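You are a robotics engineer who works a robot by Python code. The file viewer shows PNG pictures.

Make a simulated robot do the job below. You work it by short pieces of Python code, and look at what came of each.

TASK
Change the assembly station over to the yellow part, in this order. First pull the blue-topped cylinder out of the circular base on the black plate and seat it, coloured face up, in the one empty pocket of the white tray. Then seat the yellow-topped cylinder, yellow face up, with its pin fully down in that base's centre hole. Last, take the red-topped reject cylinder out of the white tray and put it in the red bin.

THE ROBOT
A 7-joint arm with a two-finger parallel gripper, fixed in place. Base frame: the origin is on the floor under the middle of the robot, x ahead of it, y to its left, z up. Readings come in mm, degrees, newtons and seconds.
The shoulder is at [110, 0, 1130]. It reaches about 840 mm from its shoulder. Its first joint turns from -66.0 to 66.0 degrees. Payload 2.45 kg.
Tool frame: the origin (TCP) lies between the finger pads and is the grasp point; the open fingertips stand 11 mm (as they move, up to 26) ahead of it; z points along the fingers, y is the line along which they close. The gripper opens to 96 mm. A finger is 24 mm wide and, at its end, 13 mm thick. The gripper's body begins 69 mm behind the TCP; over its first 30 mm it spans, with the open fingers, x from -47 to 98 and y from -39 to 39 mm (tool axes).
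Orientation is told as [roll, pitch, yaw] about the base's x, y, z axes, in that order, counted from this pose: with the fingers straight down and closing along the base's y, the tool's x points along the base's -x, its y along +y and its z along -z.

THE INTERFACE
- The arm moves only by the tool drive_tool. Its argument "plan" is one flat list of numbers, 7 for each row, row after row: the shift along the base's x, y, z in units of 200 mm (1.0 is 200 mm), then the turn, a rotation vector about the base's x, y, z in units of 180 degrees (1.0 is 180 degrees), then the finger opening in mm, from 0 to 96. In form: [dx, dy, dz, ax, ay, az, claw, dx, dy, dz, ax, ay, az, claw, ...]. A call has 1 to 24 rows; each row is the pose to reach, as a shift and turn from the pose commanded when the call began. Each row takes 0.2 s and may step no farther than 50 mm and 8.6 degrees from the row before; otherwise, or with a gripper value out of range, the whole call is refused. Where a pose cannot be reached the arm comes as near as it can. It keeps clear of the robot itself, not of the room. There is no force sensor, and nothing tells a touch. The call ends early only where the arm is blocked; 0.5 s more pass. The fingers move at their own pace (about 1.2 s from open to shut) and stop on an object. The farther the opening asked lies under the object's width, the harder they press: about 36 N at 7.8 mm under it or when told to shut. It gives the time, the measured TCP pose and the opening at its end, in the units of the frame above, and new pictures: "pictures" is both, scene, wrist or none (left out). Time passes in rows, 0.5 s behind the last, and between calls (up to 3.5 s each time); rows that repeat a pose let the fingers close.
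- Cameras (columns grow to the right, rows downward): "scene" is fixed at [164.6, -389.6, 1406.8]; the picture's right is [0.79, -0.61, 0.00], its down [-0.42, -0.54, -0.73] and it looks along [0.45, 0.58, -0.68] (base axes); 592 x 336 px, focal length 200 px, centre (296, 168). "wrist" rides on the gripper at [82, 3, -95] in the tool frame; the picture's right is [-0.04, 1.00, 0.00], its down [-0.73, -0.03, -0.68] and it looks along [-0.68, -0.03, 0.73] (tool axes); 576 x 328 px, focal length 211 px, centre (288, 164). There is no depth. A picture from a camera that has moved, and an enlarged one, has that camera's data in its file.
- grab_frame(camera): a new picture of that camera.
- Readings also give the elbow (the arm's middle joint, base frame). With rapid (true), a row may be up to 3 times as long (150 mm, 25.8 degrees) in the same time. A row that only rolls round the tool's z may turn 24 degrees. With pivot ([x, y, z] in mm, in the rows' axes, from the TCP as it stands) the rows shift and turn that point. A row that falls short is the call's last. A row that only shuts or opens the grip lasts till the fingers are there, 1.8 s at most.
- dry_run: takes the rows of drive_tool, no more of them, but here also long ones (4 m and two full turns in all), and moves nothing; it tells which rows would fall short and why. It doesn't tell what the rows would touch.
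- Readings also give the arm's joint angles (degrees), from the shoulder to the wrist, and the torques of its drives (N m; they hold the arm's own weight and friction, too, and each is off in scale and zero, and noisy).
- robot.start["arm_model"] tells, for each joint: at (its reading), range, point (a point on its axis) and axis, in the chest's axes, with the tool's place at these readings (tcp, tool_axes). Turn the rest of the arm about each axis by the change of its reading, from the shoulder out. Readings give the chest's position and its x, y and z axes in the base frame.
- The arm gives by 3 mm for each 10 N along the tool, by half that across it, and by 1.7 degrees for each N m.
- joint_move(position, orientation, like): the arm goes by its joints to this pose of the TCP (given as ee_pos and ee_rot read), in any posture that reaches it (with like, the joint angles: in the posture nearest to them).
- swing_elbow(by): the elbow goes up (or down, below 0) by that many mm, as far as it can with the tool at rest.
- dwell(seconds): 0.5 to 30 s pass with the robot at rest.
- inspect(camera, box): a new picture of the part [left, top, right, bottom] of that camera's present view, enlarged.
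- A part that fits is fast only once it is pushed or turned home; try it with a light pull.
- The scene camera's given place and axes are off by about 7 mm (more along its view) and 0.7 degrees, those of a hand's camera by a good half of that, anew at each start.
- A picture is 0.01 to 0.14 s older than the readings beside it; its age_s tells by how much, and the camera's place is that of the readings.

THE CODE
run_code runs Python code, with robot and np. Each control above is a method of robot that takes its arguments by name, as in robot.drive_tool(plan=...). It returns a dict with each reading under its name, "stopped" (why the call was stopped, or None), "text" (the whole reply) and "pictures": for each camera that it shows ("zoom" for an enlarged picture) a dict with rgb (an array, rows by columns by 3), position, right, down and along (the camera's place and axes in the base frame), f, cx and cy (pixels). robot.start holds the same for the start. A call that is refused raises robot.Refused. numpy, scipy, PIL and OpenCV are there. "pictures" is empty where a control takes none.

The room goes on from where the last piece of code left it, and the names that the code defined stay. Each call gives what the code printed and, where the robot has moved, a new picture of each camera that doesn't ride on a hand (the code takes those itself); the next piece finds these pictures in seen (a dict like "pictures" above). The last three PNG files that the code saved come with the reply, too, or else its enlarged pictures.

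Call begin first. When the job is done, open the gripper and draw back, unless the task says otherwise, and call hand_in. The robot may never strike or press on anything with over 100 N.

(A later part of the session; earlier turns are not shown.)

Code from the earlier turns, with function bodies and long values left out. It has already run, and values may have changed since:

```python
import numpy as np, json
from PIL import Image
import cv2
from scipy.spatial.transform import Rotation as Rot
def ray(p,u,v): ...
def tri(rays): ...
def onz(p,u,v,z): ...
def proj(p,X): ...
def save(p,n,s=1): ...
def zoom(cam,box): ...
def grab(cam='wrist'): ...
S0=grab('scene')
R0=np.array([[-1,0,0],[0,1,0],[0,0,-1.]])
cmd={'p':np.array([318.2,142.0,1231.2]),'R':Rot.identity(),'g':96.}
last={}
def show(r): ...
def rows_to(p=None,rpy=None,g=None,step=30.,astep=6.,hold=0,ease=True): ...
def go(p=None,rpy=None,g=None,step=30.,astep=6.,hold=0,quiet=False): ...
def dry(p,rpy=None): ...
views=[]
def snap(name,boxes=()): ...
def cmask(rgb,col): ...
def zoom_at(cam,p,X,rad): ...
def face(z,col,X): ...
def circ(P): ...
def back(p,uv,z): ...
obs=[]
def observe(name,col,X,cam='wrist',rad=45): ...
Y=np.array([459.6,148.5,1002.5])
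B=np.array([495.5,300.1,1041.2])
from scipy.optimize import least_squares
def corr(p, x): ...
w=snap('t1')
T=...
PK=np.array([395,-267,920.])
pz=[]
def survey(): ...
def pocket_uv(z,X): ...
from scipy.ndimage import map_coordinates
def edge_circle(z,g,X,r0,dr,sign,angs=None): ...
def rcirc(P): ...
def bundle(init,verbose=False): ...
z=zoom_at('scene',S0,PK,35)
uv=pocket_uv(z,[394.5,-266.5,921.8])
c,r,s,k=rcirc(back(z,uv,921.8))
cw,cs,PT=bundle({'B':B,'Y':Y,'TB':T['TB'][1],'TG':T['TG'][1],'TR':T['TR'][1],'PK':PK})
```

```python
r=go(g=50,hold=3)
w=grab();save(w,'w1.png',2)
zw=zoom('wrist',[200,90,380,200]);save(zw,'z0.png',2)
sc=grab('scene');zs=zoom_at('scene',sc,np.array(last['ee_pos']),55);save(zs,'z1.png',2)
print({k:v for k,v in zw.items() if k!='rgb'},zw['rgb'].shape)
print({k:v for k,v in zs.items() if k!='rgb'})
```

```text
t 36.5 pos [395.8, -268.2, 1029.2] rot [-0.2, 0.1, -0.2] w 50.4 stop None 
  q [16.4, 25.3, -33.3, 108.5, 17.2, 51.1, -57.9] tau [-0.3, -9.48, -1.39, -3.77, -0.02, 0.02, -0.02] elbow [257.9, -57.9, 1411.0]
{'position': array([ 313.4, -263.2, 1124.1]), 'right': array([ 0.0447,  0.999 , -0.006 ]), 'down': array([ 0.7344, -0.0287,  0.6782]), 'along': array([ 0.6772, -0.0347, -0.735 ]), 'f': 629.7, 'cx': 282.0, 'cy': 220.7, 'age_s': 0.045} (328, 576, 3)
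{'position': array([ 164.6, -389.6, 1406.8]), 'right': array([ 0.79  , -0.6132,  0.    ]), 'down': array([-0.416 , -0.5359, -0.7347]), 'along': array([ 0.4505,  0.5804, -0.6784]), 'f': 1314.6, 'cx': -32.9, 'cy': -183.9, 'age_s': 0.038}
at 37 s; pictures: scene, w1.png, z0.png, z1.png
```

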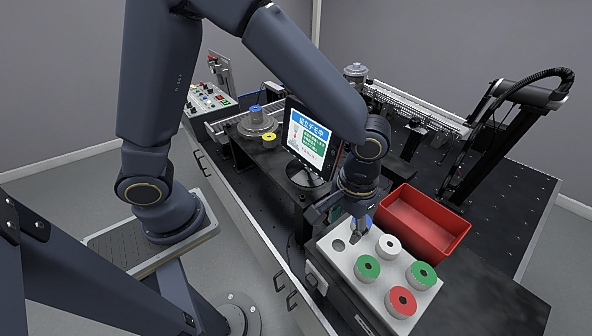

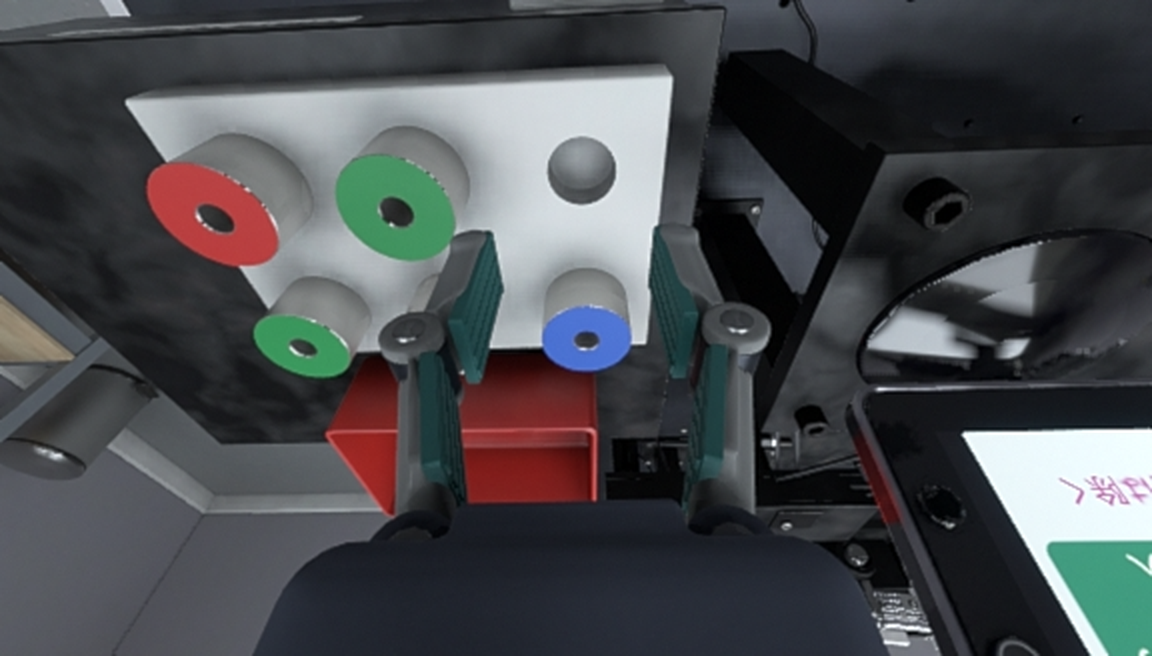

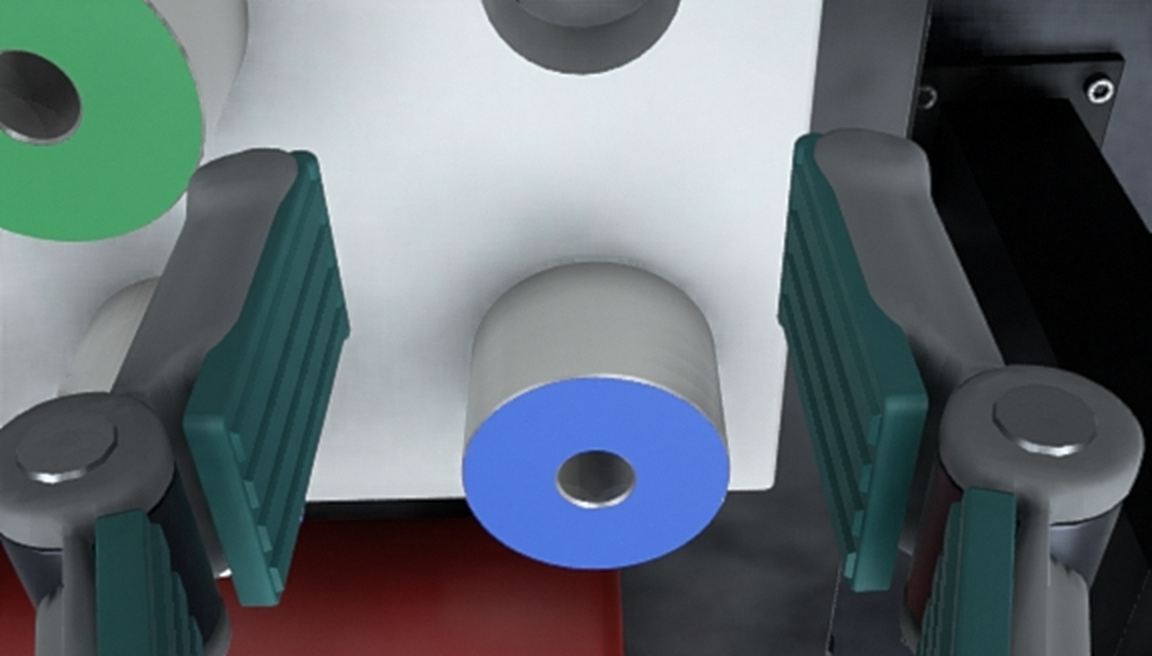

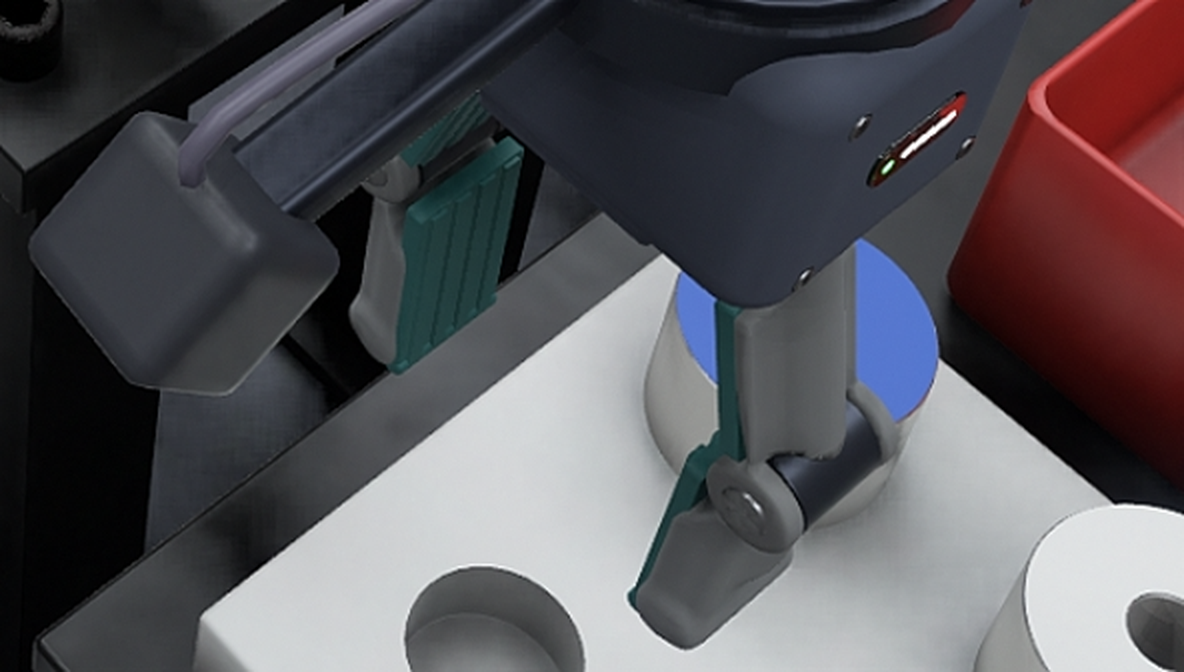

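```python
def toolpose(r=None):
    r=last if r is None else r
    return np.array(r['ee_pos']),Rot.from_euler('xyz',r['ee_rot'],degrees=True).as_matrix()@R0
def totool(X):
    p,R=toolpose();return (np.array(X)-p)@R
qw=corr(zw,cw);qs=corr(zs,cs)
for nm,a,b in [('tip near',(802,135),(402,373)),('tip far',(779,320),(496,300)),('top near',(888,400),(424,220)),('top far',(856,590),(523,148))]:
    X,e=tri([ray(qw,a[0]/2,a[1]/2),ray(qs,b[0]/2,b[1]/2)]);print(nm,totool(X).round(1),e)
zy=zoom('scene',[255,128,285,152]);qy=corr(zy,cs)
def draw(z,q,circles,s=2,name='o.png'):
    im=cv2.resize(z['rgb'],None,fx=s,fy=s,interpolation=cv2.INTER_CUBIC).copy()
    for (c,r,col) in circles:
        a=np.linspace(0,2*np.pi,72,endpoint=False)
        uv=proj(q,np.array(c[:3])+r*np.c_[np.cos(a),np.sin(a),0*a])*s
        for u,v in uv: cv2.circle(im,(int(round(u-.5)),int(round(v-.5))),1,col,-1)
    Image.fromarray(im).save(name);return im
Yp=PT['Y'][:3]
draw(zy,qy,[(Yp,25,(255,0,0)),(Yp-[0,0,35],25,(255,0,0)),(Yp-[0,0,55],15,(0,255,0))],2,'o.png')
```

```text
tip near [10.6 27.2 27.7] [0.19, 0.19]
tip far [-8.8 25.  20.4] [0.41, 0.41]
top near [ 14.8  26.7 -21.3] [0.22, 0.22]
top far [ -8.2  26.9 -21.1] [0.22, 0.22]
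at 37 s; pictures: o.png
```

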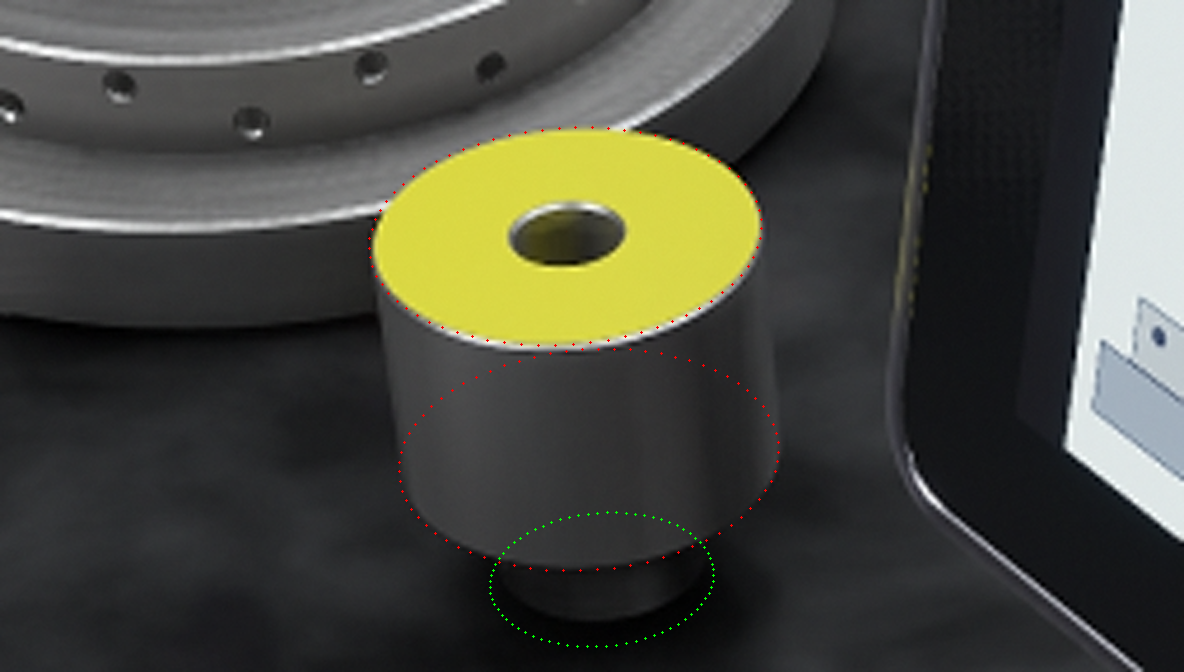

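```python
go([380,-280,1120],g=76,quiet=True)
go([360,-280,1240],quiet=True)
go([370,260,1240],step=40,quiet=True)
Bp=PT['B'][:3].copy()
go([Bp[0],Bp[1],1150],quiet=True)
r=go([Bp[0],Bp[1],1085],step=20,hold=2)
def meas(col,X,rad=40):
    p=corr(grab(),cw);z=corr(zoom_at('wrist',p,X,rad),cw);uv=face(z,col,X)
    c,r,s,k=rcirc(back(z,uv,X[2]))
    print(col,'c',c.round(2),'r',round(r,2),'sd',round(s,2),'n',k.sum(),len(k),'tool',totool(np.r_[c,X[2]]).round(2))
    return z,c,r
z,c,rr=meas('blue',Bp);save(z,'z0.png',2)
```

```text
t 45.6 pos [499.9, 297.9, 1083.8] rot [-0.1, 0.2, -0.3] w 76.5 stop None 
  q [-27.7, 34.7, 15.4, 77.1, -9.3, 69.4, 43.9] tau [0.09, -13.02, 1.09, -4.31, -0.01, -0.04, -0.08] elbow [290.7, 101.3, 1379.9]
blue c [499.56 300.36] r 24.71 sd 0.07 n 510 543 tool [ 0.2   2.53 42.65]
at 46 s; pictures: scene, z0.png
```

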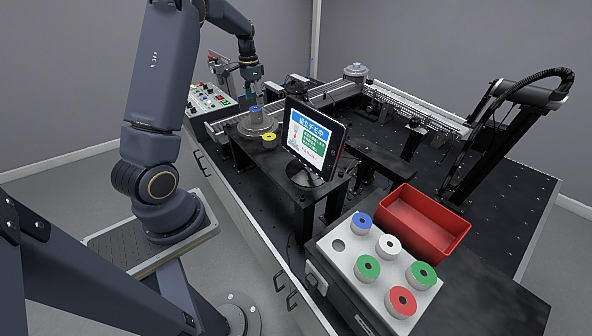

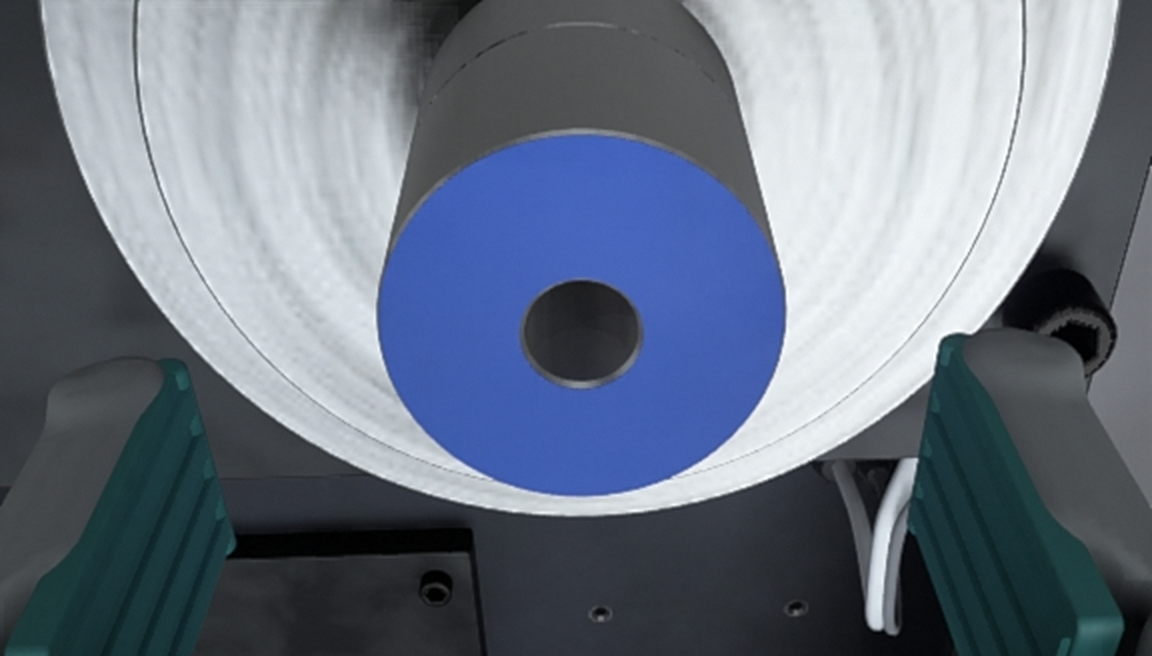

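```python
def trim(target,n=3,tol=0.5,gain=0.8,axes=(1,1,1)):
    for i in range(n):
        e=(np.array(target)-np.array(last['ee_pos']))*axes
        if np.abs(e).max()<tol:break
        assert np.abs(e).max()<6,e
        go(cmd['p']+gain*e,hold=1,quiet=True)
        print('  trim',last['ee_pos'],last['ee_rot'],'cmd',cmd['p'].round(1))
r=go([499.3,301,1038.5],step=10,hold=2)
trim([499.3,300.3,1038])
z,c,rr=meas('blue',Bp);save(z,'z0.png',2)
obs.append(dict(name='B',cam='wrist',z=(zz:=zoom_at('wrist',grab(),Bp,40)),uv=face(zz,'blue',Bp),sd=0.1))
zs=zoom('scene',[235,85,285,135]);save(zs,'z1.png',2)
```

```text
t 47.2 pos [498.7, 298.2, 1037.1] rot [0.0, 0.2, -0.3] w 76.5 stop None 
  q [-28.2, 37.7, 14.6, 81.3, -10.1, 62.3, 44.8] tau [0.15, -12.98, 1.07, -4.22, 0.0, -0.04, -0.06] elbow [296.6, 109.8, 1371.6]
  trim [500.2, 300.9, 1038.3] [0.0, 0.2, -0.3] cmd [ 499.8  302.7 1039.2]
  trim [499.3, 301.5, 1039.5] [0.0, 0.2, -0.3] cmd [ 499.1  302.2 1039. ]
  trim [500.1, 299.6, 1037.4] [0.0, 0.2, -0.2] cmd [ 499.1  301.2 1037.8]
blue c [499.82 299.27] r 24.98 sd 0.08 n 470 518 tool [ 0.29 -0.33 -3.74]
at 49 s; pictures: scene, z0.png, z1.png
```

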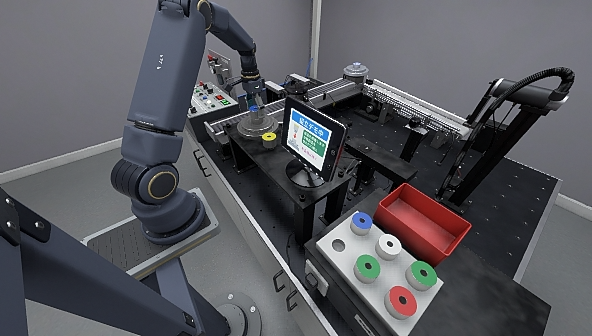

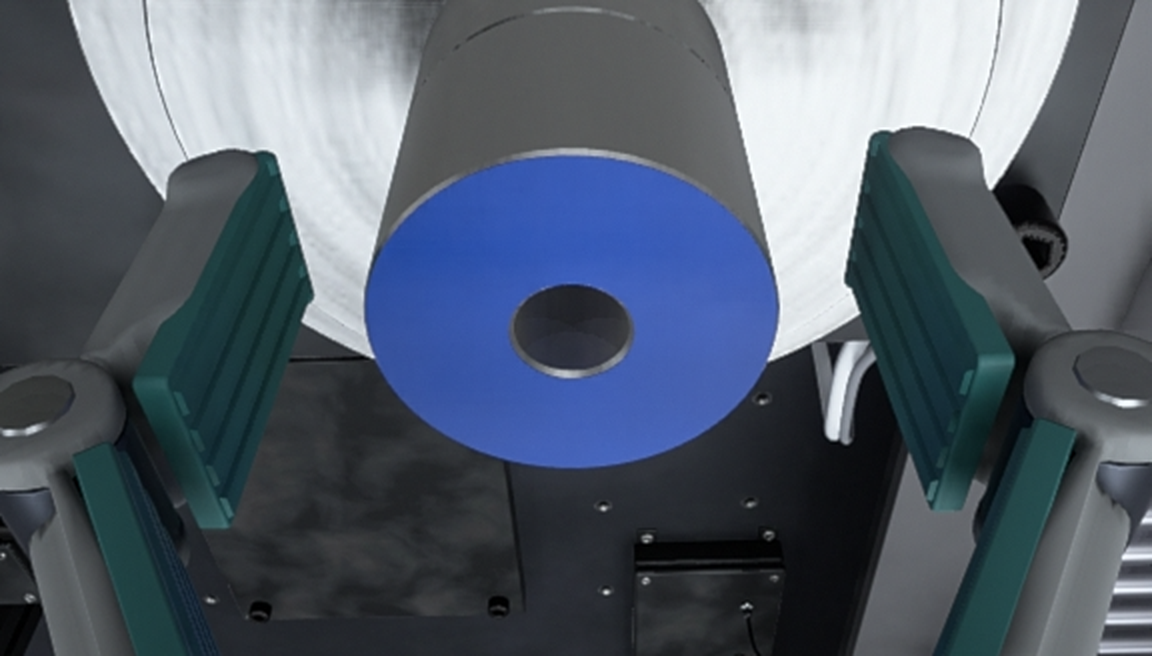

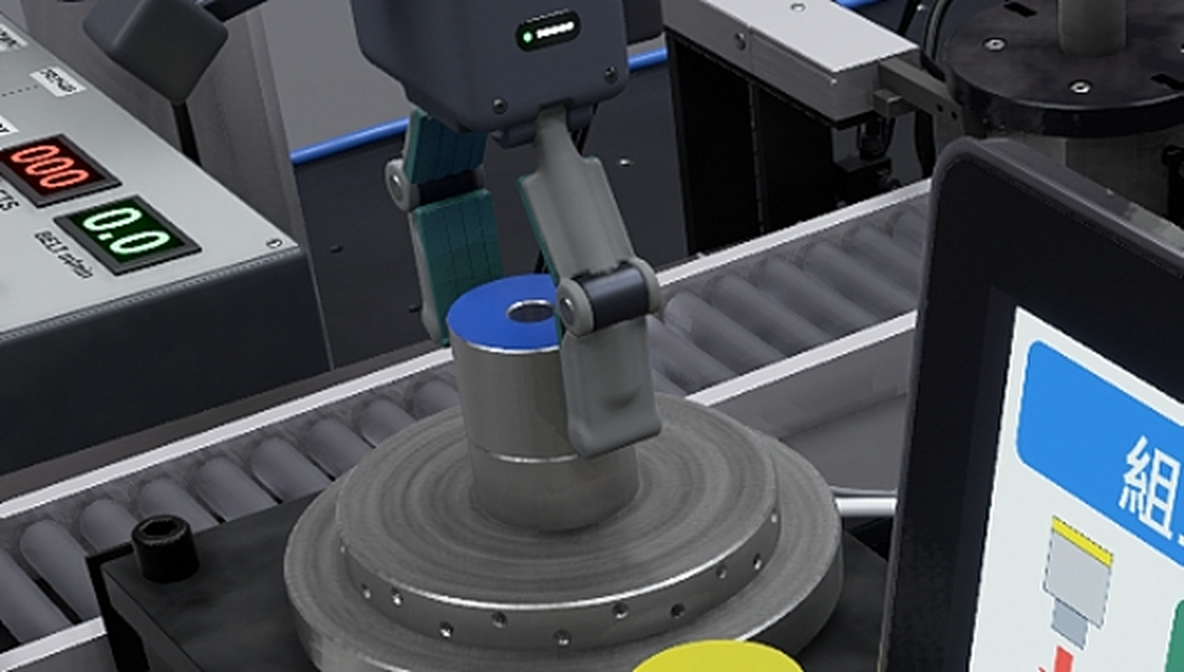

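```python
def inhand(col,rad0=24.7):
    # position of the held part's top in the tool frame, from its apparent size
    p0,R=toolpose();X=p0+[0,0,3]
    p=corr(grab(),cw);z=corr(zoom_at('wrist',p,X,36),cw);uv=face(z,col,X)
    c,r,s,k=rcirc(back(z,uv,X[2]));Xc=np.r_[c,X[2]]
    Xc=z['position']+(Xc-z['position'])*rad0/r
    print(col,'top world',Xc.round(2),'tool',totool(Xc).round(2),'sd',round(s,2),k.sum(),len(k))
    return z,Xc
inhand('blue')
go(g=56,hold=1,quiet=True)
r=go(g=38,hold=4)
z,Xc=inhand('blue');save(z,'z0.png',2)
seat_cmd=cmd['p'].copy();seat_ee=np.array(last['ee_pos'])
r=go(cmd['p']+[0,0,8],step=2,hold=2)
z,Xc=inhand('blue')
zs=zoom('scene',[235,85,285,135]);save(zs,'z1.png',2)
```

```text
blue top world [ 498.95  299.3  1042.1 ] tool [ 1.17 -0.31 -4.7 ] sd 0.08 532 578
t 51.5 pos [500.1, 299.5, 1037.5] rot [-0.1, 0.2, -0.2] w 50.0 stop None 
  q [-28.3, 37.9, 14.6, 81.1, -10.1, 62.4, 44.7] tau [-0.12, -13.19, 1.5, -4.18, 0.18, -0.16, -0.06] elbow [301.3, 109.4, 1369.7]
blue top world [ 498.95  299.58 1042.14] tool [ 1.16  0.07 -4.63] sd 0.08 513 577
t 52.8 pos [499.5, 299.9, 1045.0] rot [0.0, 0.2, -0.2] w 50.0 stop None 
  q [-28.1, 37.2, 14.7, 80.5, -9.8, 63.6, 44.5] tau [-0.31, -13.83, 1.21, -4.97, -0.02, 0.0, 0.0] elbow [296.2, 106.6, 1369.4]
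blue top world [ 499.73  299.24 1049.76] tool [-0.22 -0.66 -4.76] sd 0.08 493 577
at 53 s; pictures: scene, z0.png, z1.png
```

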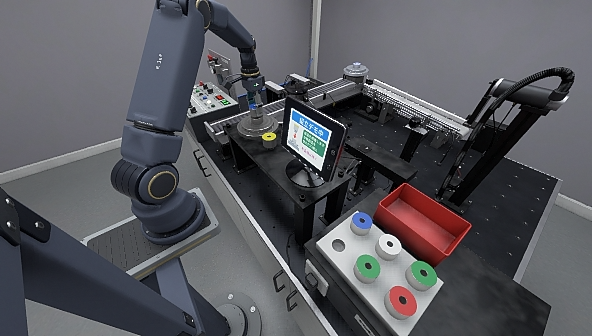

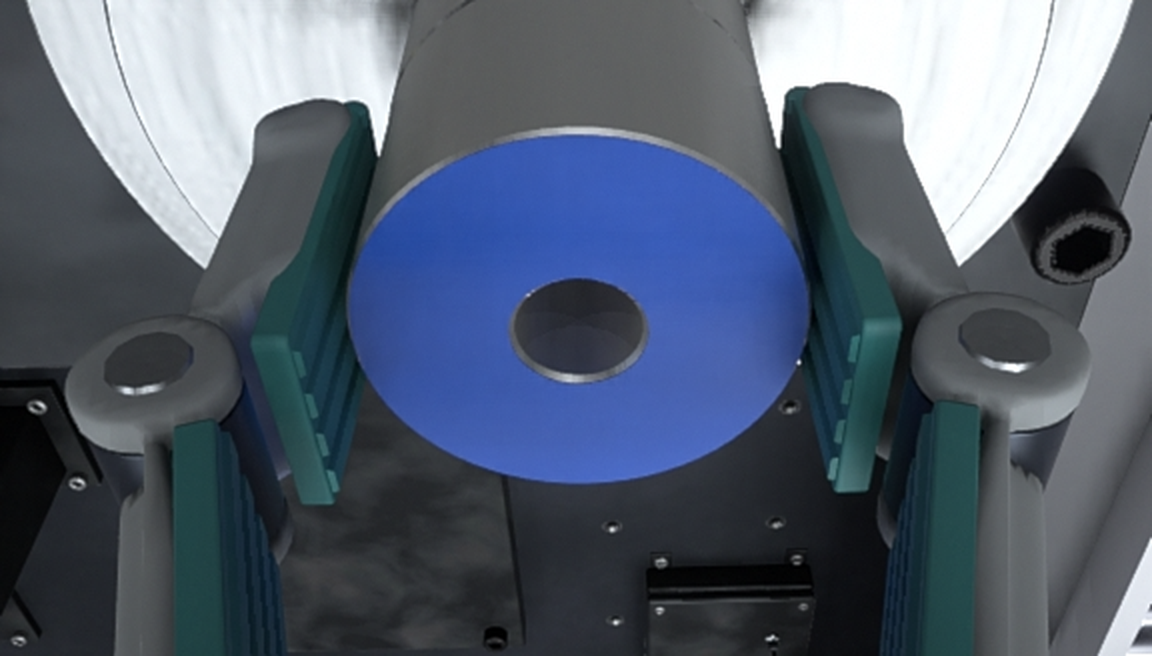

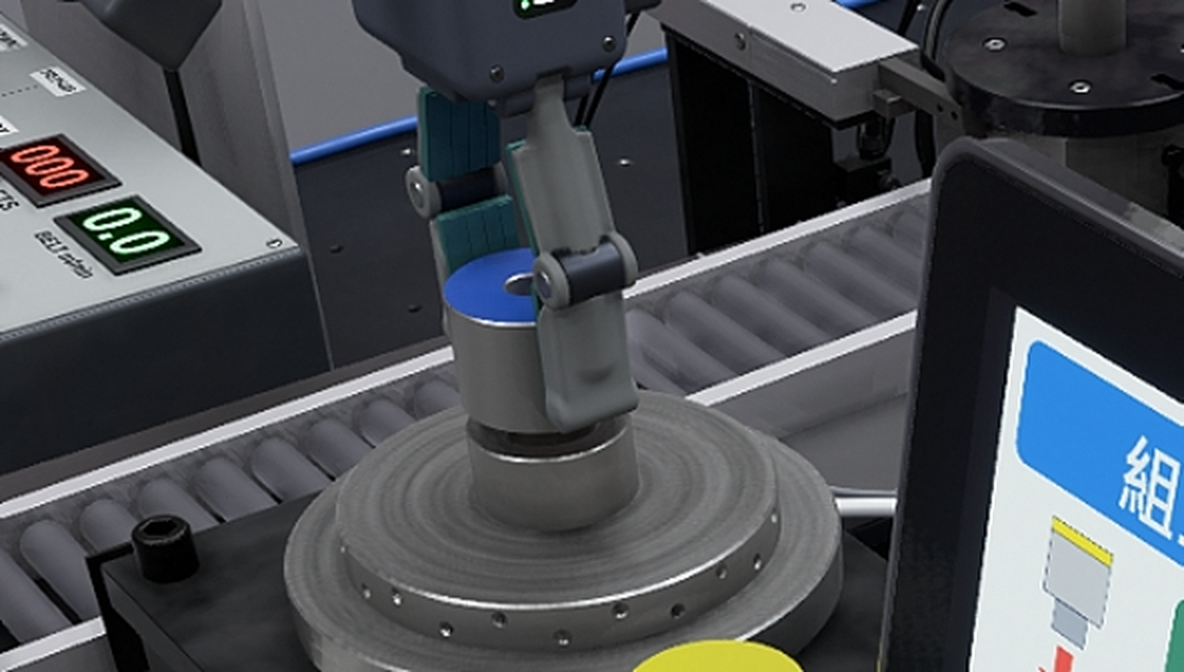

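```python
r=go(cmd['p']+[0,0,16],step=3,quiet=True)
r=go(cmd['p']+[0,0,26],step=8,hold=2)
z,Xc=inhand('blue')
r=robot.dwell(seconds=0.5);last.update(r);show(r)
z,Xc=inhand('blue')
w=grab();print(w['position']);save(w,'w1.png',2)
zs=zoom('scene',[235,85,275,130]);save(zs,'z1.png',2)
```

```text
t 55.8 pos [497.7, 298.6, 1088.0] rot [0.0, 0.2, -0.2] w 50.0 stop None 
  q [-28.2, 34.5, 15.0, 76.8, -9.0, 70.0, 43.9] tau [-0.31, -13.69, 1.12, -5.09, -0.01, 0.02, -0.02] elbow [285.3, 103.9, 1382.2]
blue top world [ 498.33  299.2  1091.39] tool [-0.62  0.6  -3.4 ] sd 0.07 500 568
t 56.3 pos [497.8, 298.6, 1087.9] rot [0.0, 0.2, -0.3] w 50.0 stop None 
  q [-28.2, 34.5, 15.0, 76.8, -9.0, 70.0, 43.9] tau [-0.28, -13.8, 1.12, -5.03, 0.0, 0.02, -0.02] elbow [285.3, 103.9, 1382.2]
blue top world [ 498.26  299.17 1091.42] tool [-0.44  0.57 -3.52] sd 0.07 496 569
[ 415.8  303.3 1181.3]
at 56 s; pictures: scene, w1.png, z1.png
```

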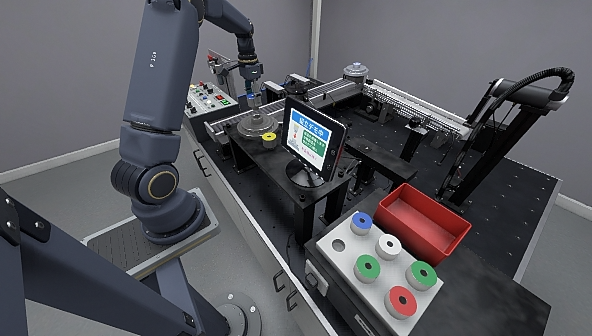

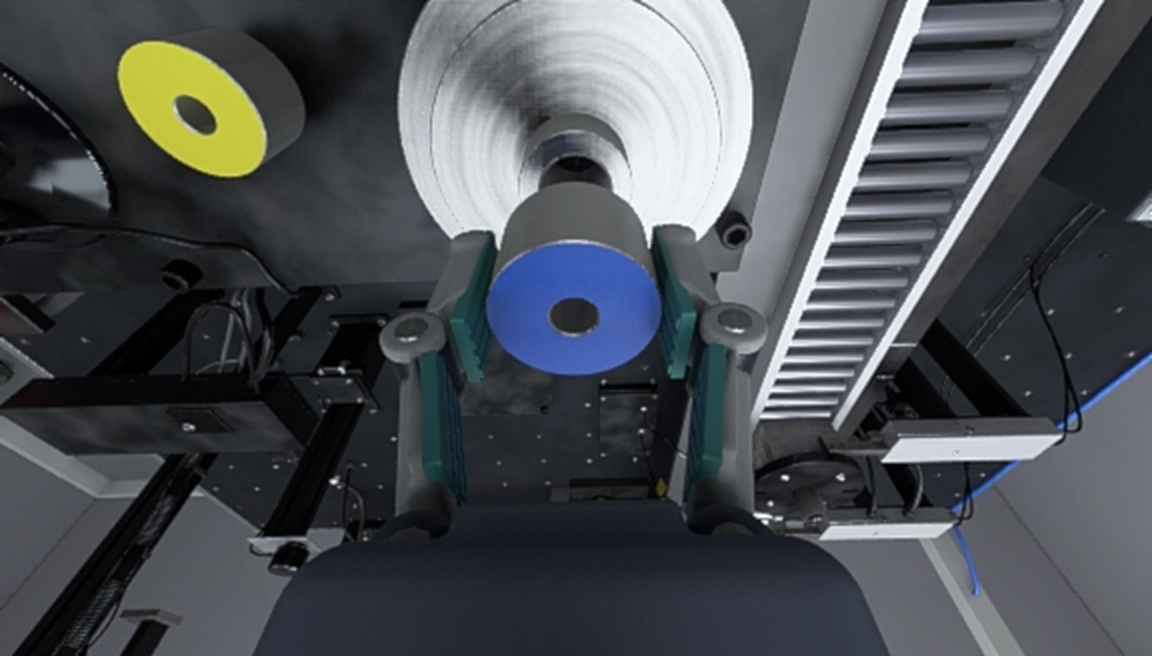

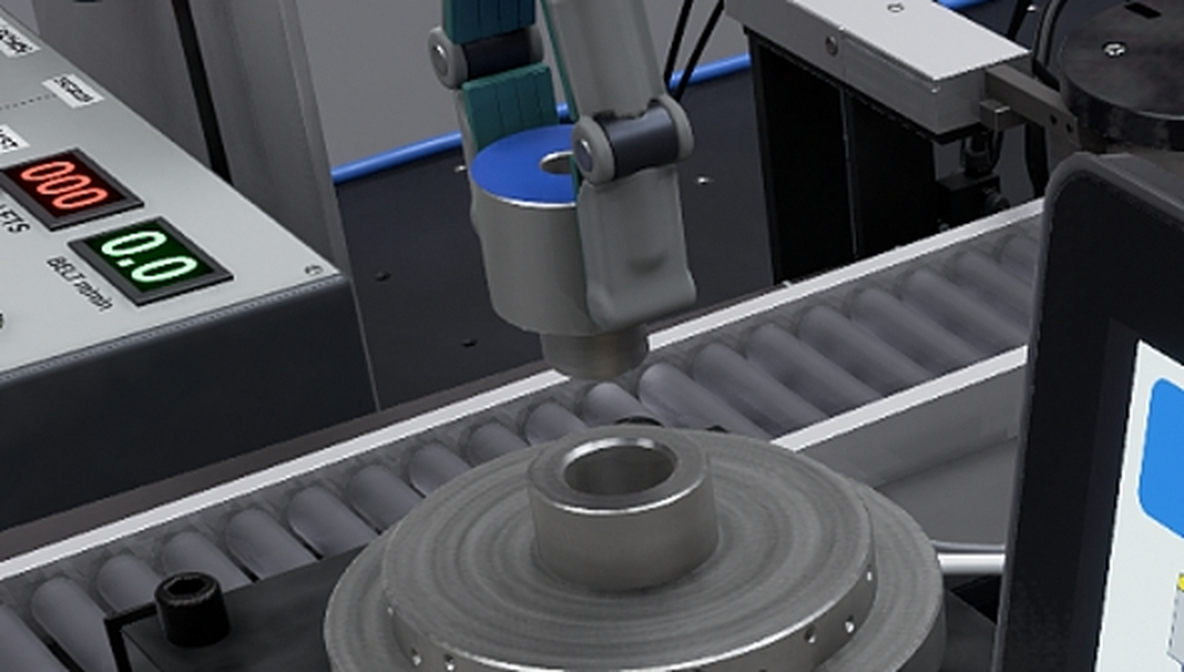

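```python
Ts=[];Rs=[]
for v in views:
    R=Rot.from_euler('xyz',v['rot'],degrees=True).as_matrix()@R0
    Ts.append((v['position']-v['ee'])@R);Rs.append(R.T@np.array([v['right'],v['down'],v['along']]).T)
print(np.round(Ts,1));Tc=np.mean(Ts,0);Rc=Rot.from_matrix(Rs).mean().as_matrix();print(Tc,Rc.round(4))
print((Rot.from_matrix(Rs)*Rot.from_matrix(Rc).inv()).as_rotvec(degrees=True).std(0))
def astool(z):
    q=dict(z);q['position']=Tc.copy();q['right'],q['down'],q['along']=Rc.T
    return corr(q,cw)
def inhand(col,rad0=24.7):
    p=astool(grab());X=np.array([0,0,-4.])
    z=astool(zoom_at('wrist',p,X,36));uv=face(z,col,X)
    c,r,s,k=rcirc(back(z,uv,X[2]));Xc=np.r_[c,X[2]]
    Xc=z['position']+(Xc-z['position'])*rad0/r
    print(col,'top in tool',Xc.round(2),'sd',round(s,2),k.sum(),len(k))
    return z,Xc
z,Xb=inhand('blue')
zs=zoom('scene',[245,95,265,121]);qs=corr(zs,cs)
top=np.array([498.3,299.2,1091.4]);hole=np.array([499.2,300.2,1006.2])
draw(zs,qs,[(top,25,(255,0,0)),(top-[0,0,35],25,(255,0,0)),(top-[0,0,50],15,(0,255,0)),(hole,25,(255,0,0)),(hole,16,(0,255,0))],3,'o.png')
zw=zoom('wrist',[250,50,325,100]);draw(zw,corr(zw,cw),[(hole,25,(255,0,0)),(hole,16,(0,255,0))],2,'o2.png');
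```

```text
[[ 85.5   2.9 -93.9]
 [ 82.3   3.9 -93.6]
 [ 83.2   3.2 -94.7]
 [ 81.3   3.8 -94.4]
 [ 82.5   4.2 -94.4]
 [ 83.    2.7 -94.7]
 [ 83.4   3.5 -93.2]
 [ 83.2   3.6 -93.1]
 [ 84.1   4.2 -94.9]]
[ 83.17131053   3.54564255 -94.09698765] [[-4.020e-02 -7.332e-01 -6.788e-01]
 [ 9.992e-01 -3.000e-02 -2.680e-02]
 [-7.000e-04 -6.793e-01  7.338e-01]]
[0.06571667 0.12217382 0.0811879 ]
blue top in tool [ 0.57 -0.16 -4.33] sd 0.07 478 572
at 56 s; pictures: o.png, o2.png
```

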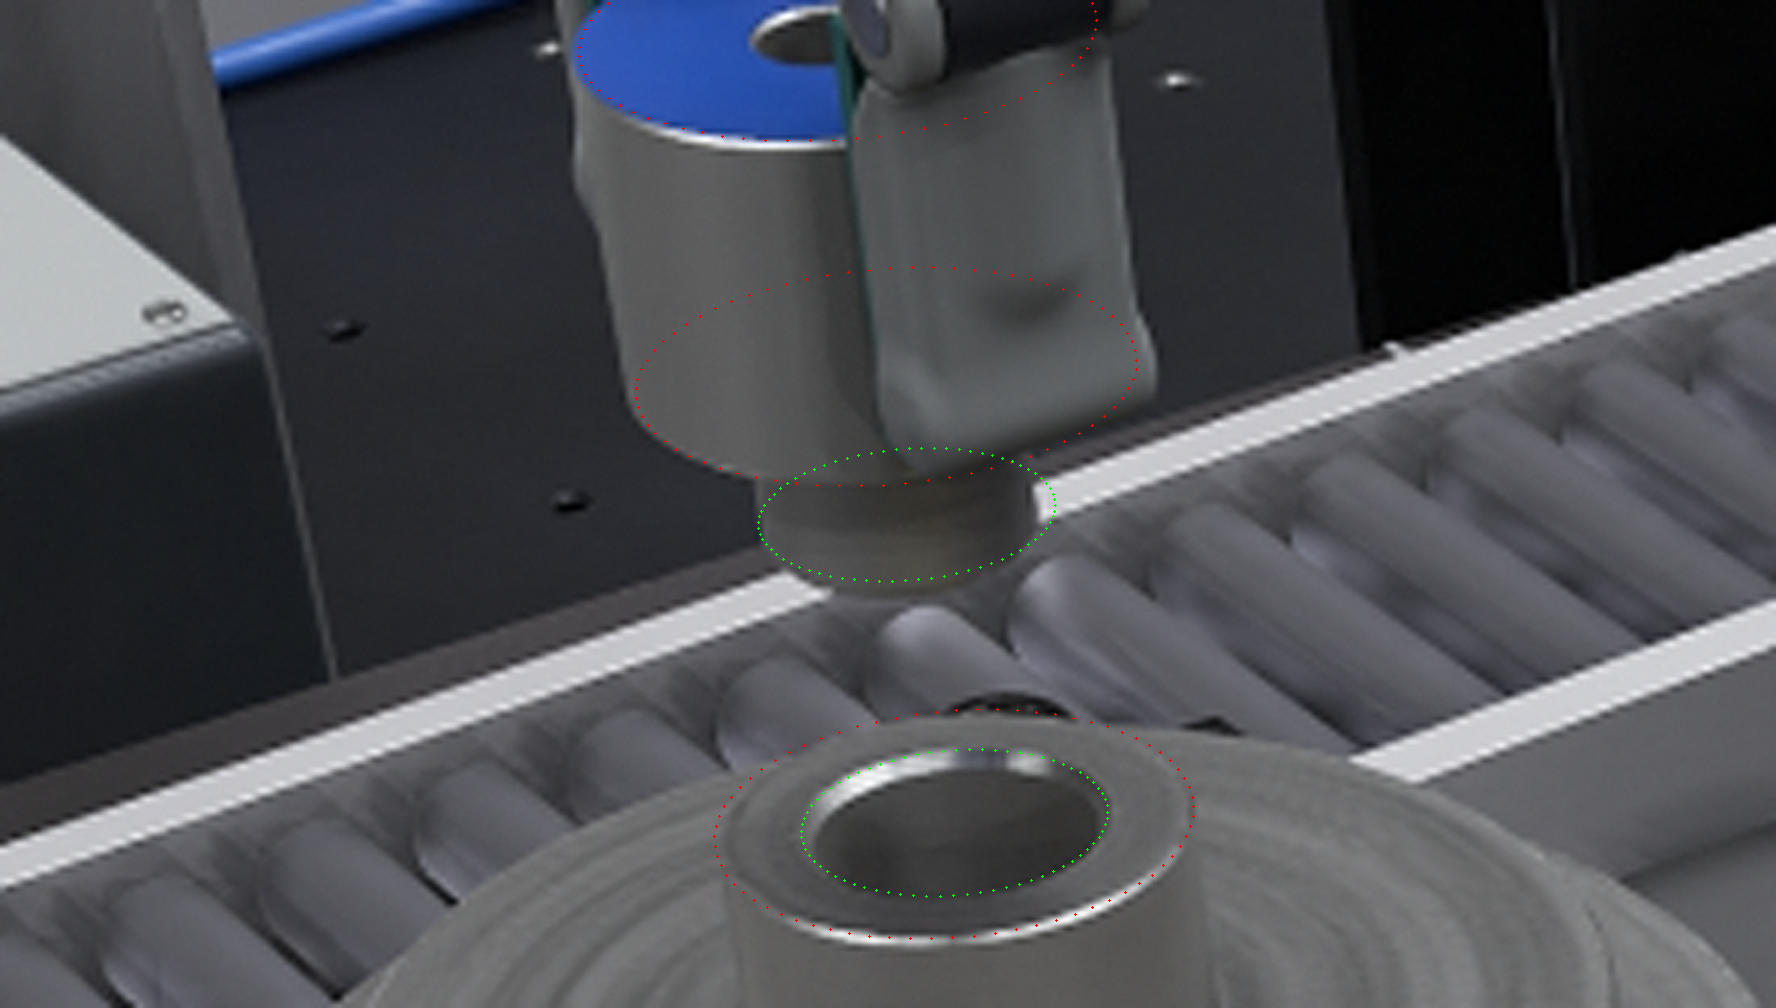

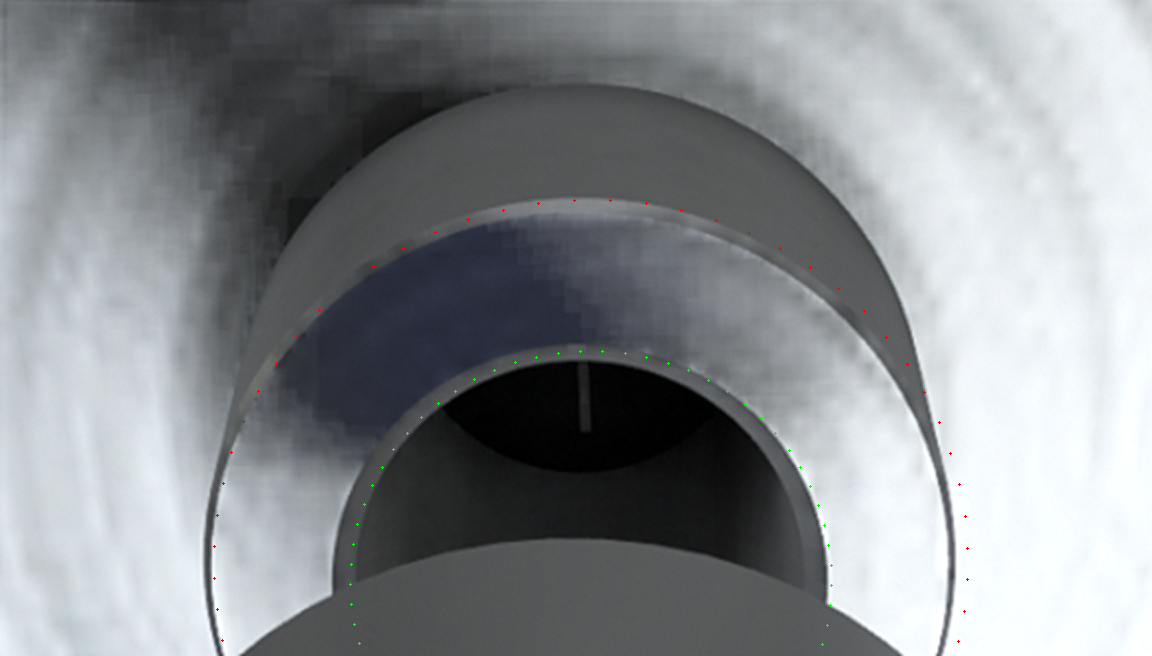

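```python
go([490,300,1150],quiet=True)
go([370,260,1240],quiet=True)
go([365,-270,1240],step=30,quiet=True)
PKp=PT['PK'][:3].copy()
go([PKp[0],PKp[1],1100],quiet=True)
r=go([PKp[0],PKp[1],1020],step=20,hold=2)
z,Xb=inhand('blue')
w=grab();save(w,'w1.png',2)
zs=zoom('scene',[310,205,390,275]);save(zs,'z1.png',2)
```

```text
t 65.8 pos [399.2, -267.6, 1019.3] rot [-0.1, 0.0, -0.3] w 50.0 stop None 
  q [18.4, 26.4, -30.4, 108.4, 17.1, 49.7, -57.2] tau [-0.5, -10.45, -1.48, -4.33, -0.09, 0.11, 0.0] elbow [261.9, -65.4, 1407.6]
blue top in tool [ 0.41 -0.14 -4.18] sd 0.09 393 572
at 66 s; pictures: scene, w1.png, z1.png
```

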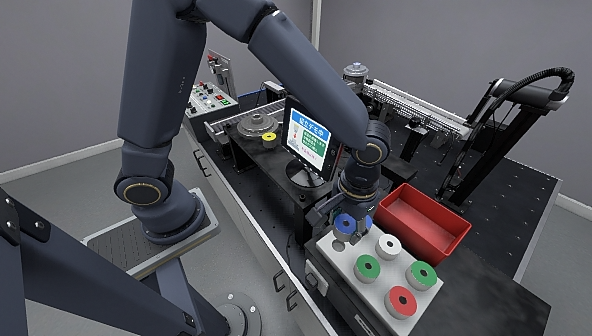

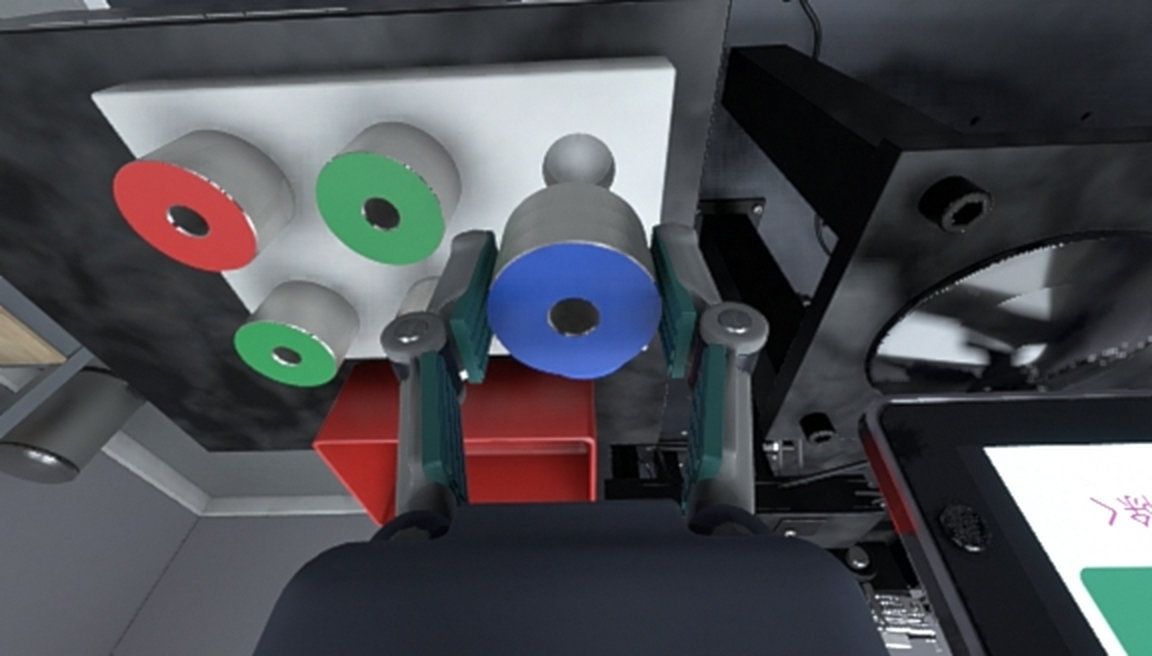

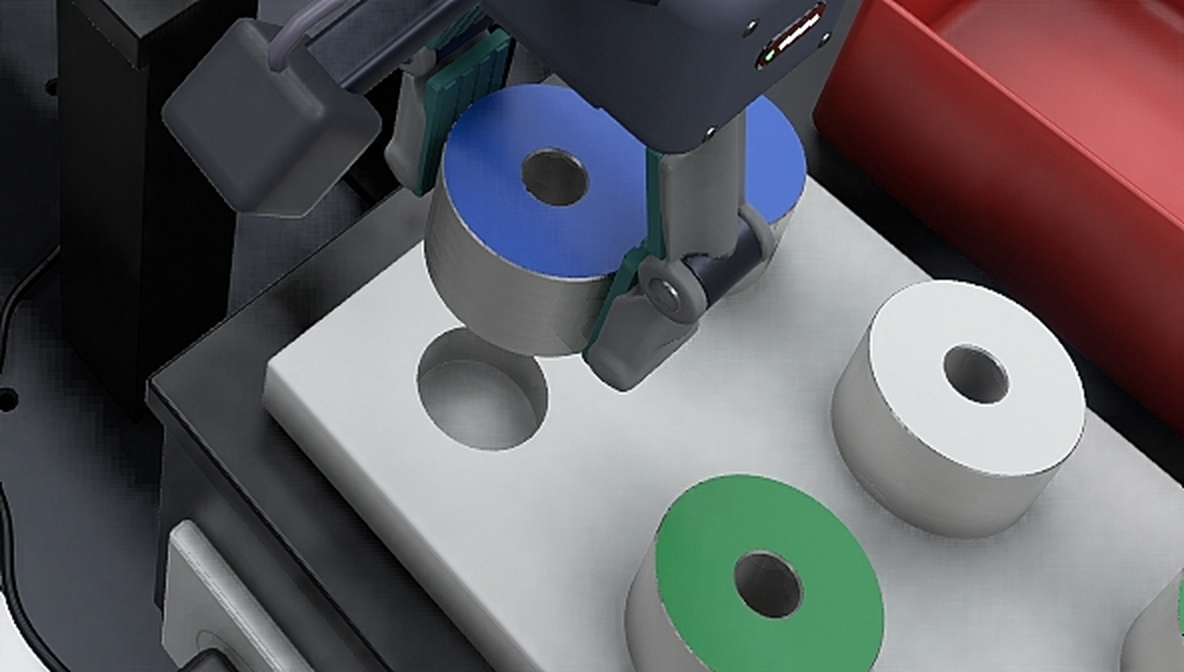

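```python
def tray_err():
    # where the held top is, in the tray's (calibrated) coordinates, from the wrist picture
    p=corr(grab(),cw);offs=[]
    for n,col in (('TG','green'),('TR','red')):
        X=PT[n][:3]
        try:
            z=corr(zoom_at('wrist',p,X,42),cw);uv=face(z,col,X)
            c,r,s,k=rcirc(back(z,uv,X[2]));Xc=np.r_[c,X[2]];Xs=z['position']+(Xc-z['position'])*PT[n][3]/r
            print('  ',n,'off',(Xc-X).round(2),'by size',(Xs-X).round(2),'sd',round(s,2),k.sum(),len(k));offs.append(Xc-X)
        except Exception as e: print('  no',n,e)
    M=np.array([p['right'],p['down'],p['along']]).T;q=astool(grab());Mt=np.array([q['right'],q['down'],q['along']]).T
    f=lambda Xt:p['position']+M@Mt.T@(Xt-q['position'])
    top=f(Xb);pin=f(Xb+[0,0,52])
    print('  top',top.round(2),'pin',pin.round(2),'pin-pocket',(pin-offs[0]-PKp).round(2))
    return pin-offs[0]-PKp
tray_err()
r=go([PKp[0]+0.3,PKp[1]+1.5,977.5],step=8,hold=2)
e=tray_err()
zs=zoom('scene',[315,215,375,270]);save(zs,'z1.png',2)
w=grab();save(w,'w1.png',2)
```

```text
TG off [-0.23  1.27  0.  ] by size [-0.59  1.64  0.7 ] sd 0.07 491 529
   TR off [-0.06  0.97  0.  ] by size [-0.66  2.21  1.19] sd 0.08 486 553
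  top [ 399.75 -265.42 1023.9 ] pin [ 399.69 -265.52  971.9 ] pin-pocket [ 0.93 -1.61 49.08]
t 67.5 pos [401.1, -265.5, 977.4] rot [-0.1, 0.0, -0.2] w 50.0 stop None 
  q [19.2, 31.4, -29.2, 110.7, 21.7, 43.3, -60.7] tau [-0.11, -10.73, -1.56, -3.55, 0.01, 0.01, -0.04] elbow [283.8, -76.9, 1392.5]
   TG off [0.27 0.08 0.  ] by size [0.01 0.36 0.38] sd 0.08 434 517
   TR off [0.18 0.06 0.  ] by size [-0.22  0.91  0.6 ] sd 0.09 460 560
  top [ 400.98 -264.7   981.72] pin [ 400.88 -264.68  929.72] pin-pocket [1.61 0.42 6.91]
at 68 s; pictures: scene, z1.png, w1.png
```

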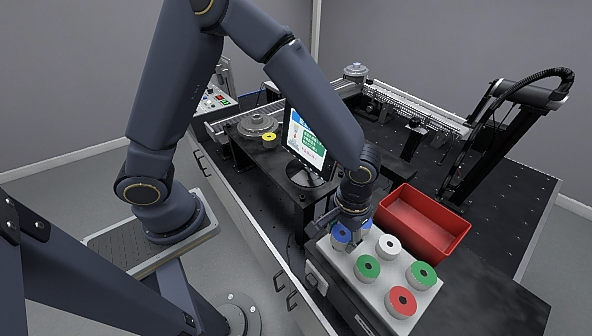

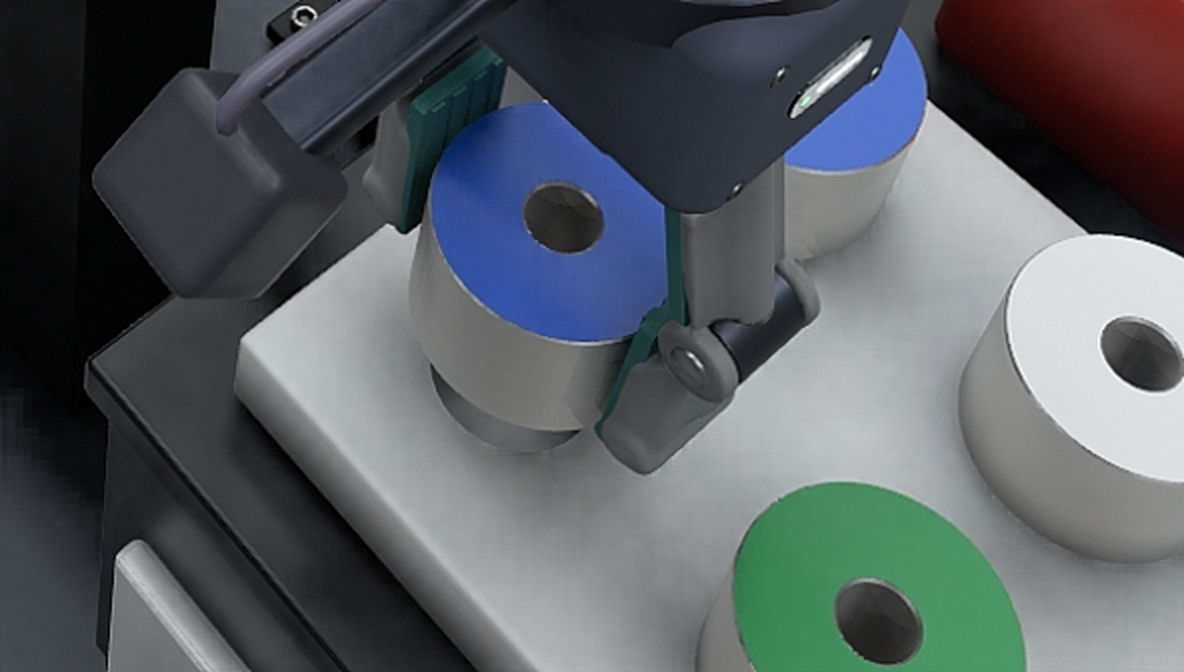

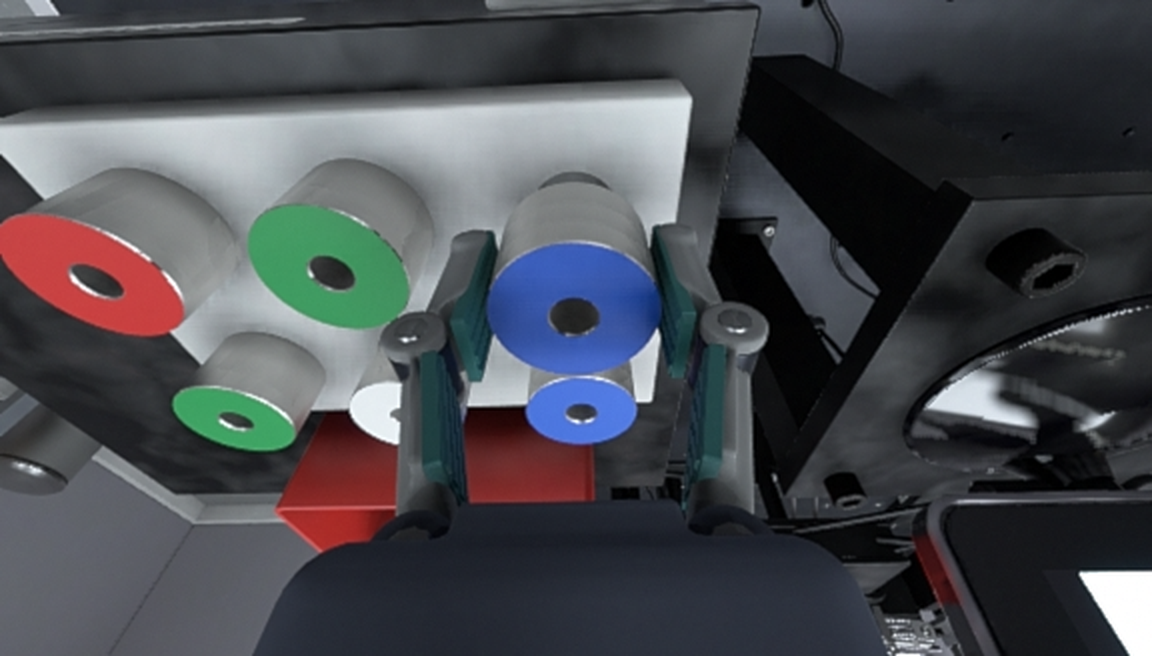

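```python
r=go(cmd['p']+[-1.6,-0.3,-4],step=3,hold=2);e=tray_err()
if np.hypot(*e[:2])>1.0:
    r=go(cmd['p']+[-e[0],-e[1],0],hold=2);e=tray_err()
if np.hypot(*e[:2])<1.5:
    r=go(cmd['p']+[-0.5*e[0],-0.5*e[1],-8],step=2,hold=2);e=tray_err();z,_=inhand('blue')
    r=go(cmd['p']+[-0.5*e[0],-0.5*e[1],-7],step=2,hold=2);e=tray_err();z,_=inhand('blue')
zs=zoom('scene',[315,215,375,270]);save(zs,'z1.png',2)
```

```text
t 68.4 pos [399.1, -264.8, 971.4] rot [-0.1, 0.1, -0.3] w 50.0 stop None 
  q [19.5, 31.7, -28.9, 111.3, 22.0, 42.4, -61.2] tau [-0.42, -11.27, -1.72, -3.59, -0.06, 0.04, 0.0] elbow [284.1, -76.1, 1388.6]
   TG off [-1.07  0.41  0.  ] by size [-0.14 -0.57 -1.27] sd 0.08 423 506
   TR off [-0.98  1.41  0.  ] by size [-0.42  0.26 -0.76] sd 0.11 446 548
  top [ 398.81 -264.88  975.24] pin [ 398.78 -264.94  923.24] pin-pocket [ 0.85 -0.16  0.43]
t 69.9 pos [398.2, -265.4, 963.0] rot [-0.1, 0.1, -0.3] w 50.0 stop None 
  q [20.2, 32.7, -28.2, 111.7, 22.7, 41.2, -61.9] tau [-0.26, -10.79, -1.57, -3.72, -0.05, 0.09, -0.01] elbow [291.1, -79.7, 1385.4]
   TG off [-0.21 -0.79  0.  ] by size [-0.8  -0.17  0.75] sd 0.09 409 510
   TR off [-0.27 -1.29  0.  ] by size [-1.02  0.24  0.95] sd 0.12 412 530
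  top [ 397.31 -265.24  969.47] pin [ 397.17 -265.31  917.47] pin-pocket [-1.61  0.67 -5.35]
blue top in tool [ 0.28 -0.15 -3.98] sd 0.08 446 569
t 71.2 pos [398.0, -264.6, 957.6] rot [-0.1, 0.0, -0.2] w 50.0 stop None 
  q [20.7, 33.6, -27.6, 111.7, 23.3, 40.2, -62.3] tau [-0.12, -11.24, -1.41, -3.14, 0.03, -0.05, -0.04] elbow [291.9, -83.0, 1383.4]
   TG off [0.   0.45 0.  ] by size [-0.16  0.62  0.2 ] sd 0.1 412 505
   TR off [0.21 0.47 0.  ] by size [-0.09  1.08  0.35] sd 0.14 372 478
  top [ 398.61 -264.7   961.85] pin [ 398.52 -264.75  909.85] pin-pocket [-4.700e-01 -1.000e-02 -1.297e+01]
blue top in tool [ 0.3  -0.16 -4.  ] sd 0.09 451 570
at 71 s; pictures: scene, z1.png
```

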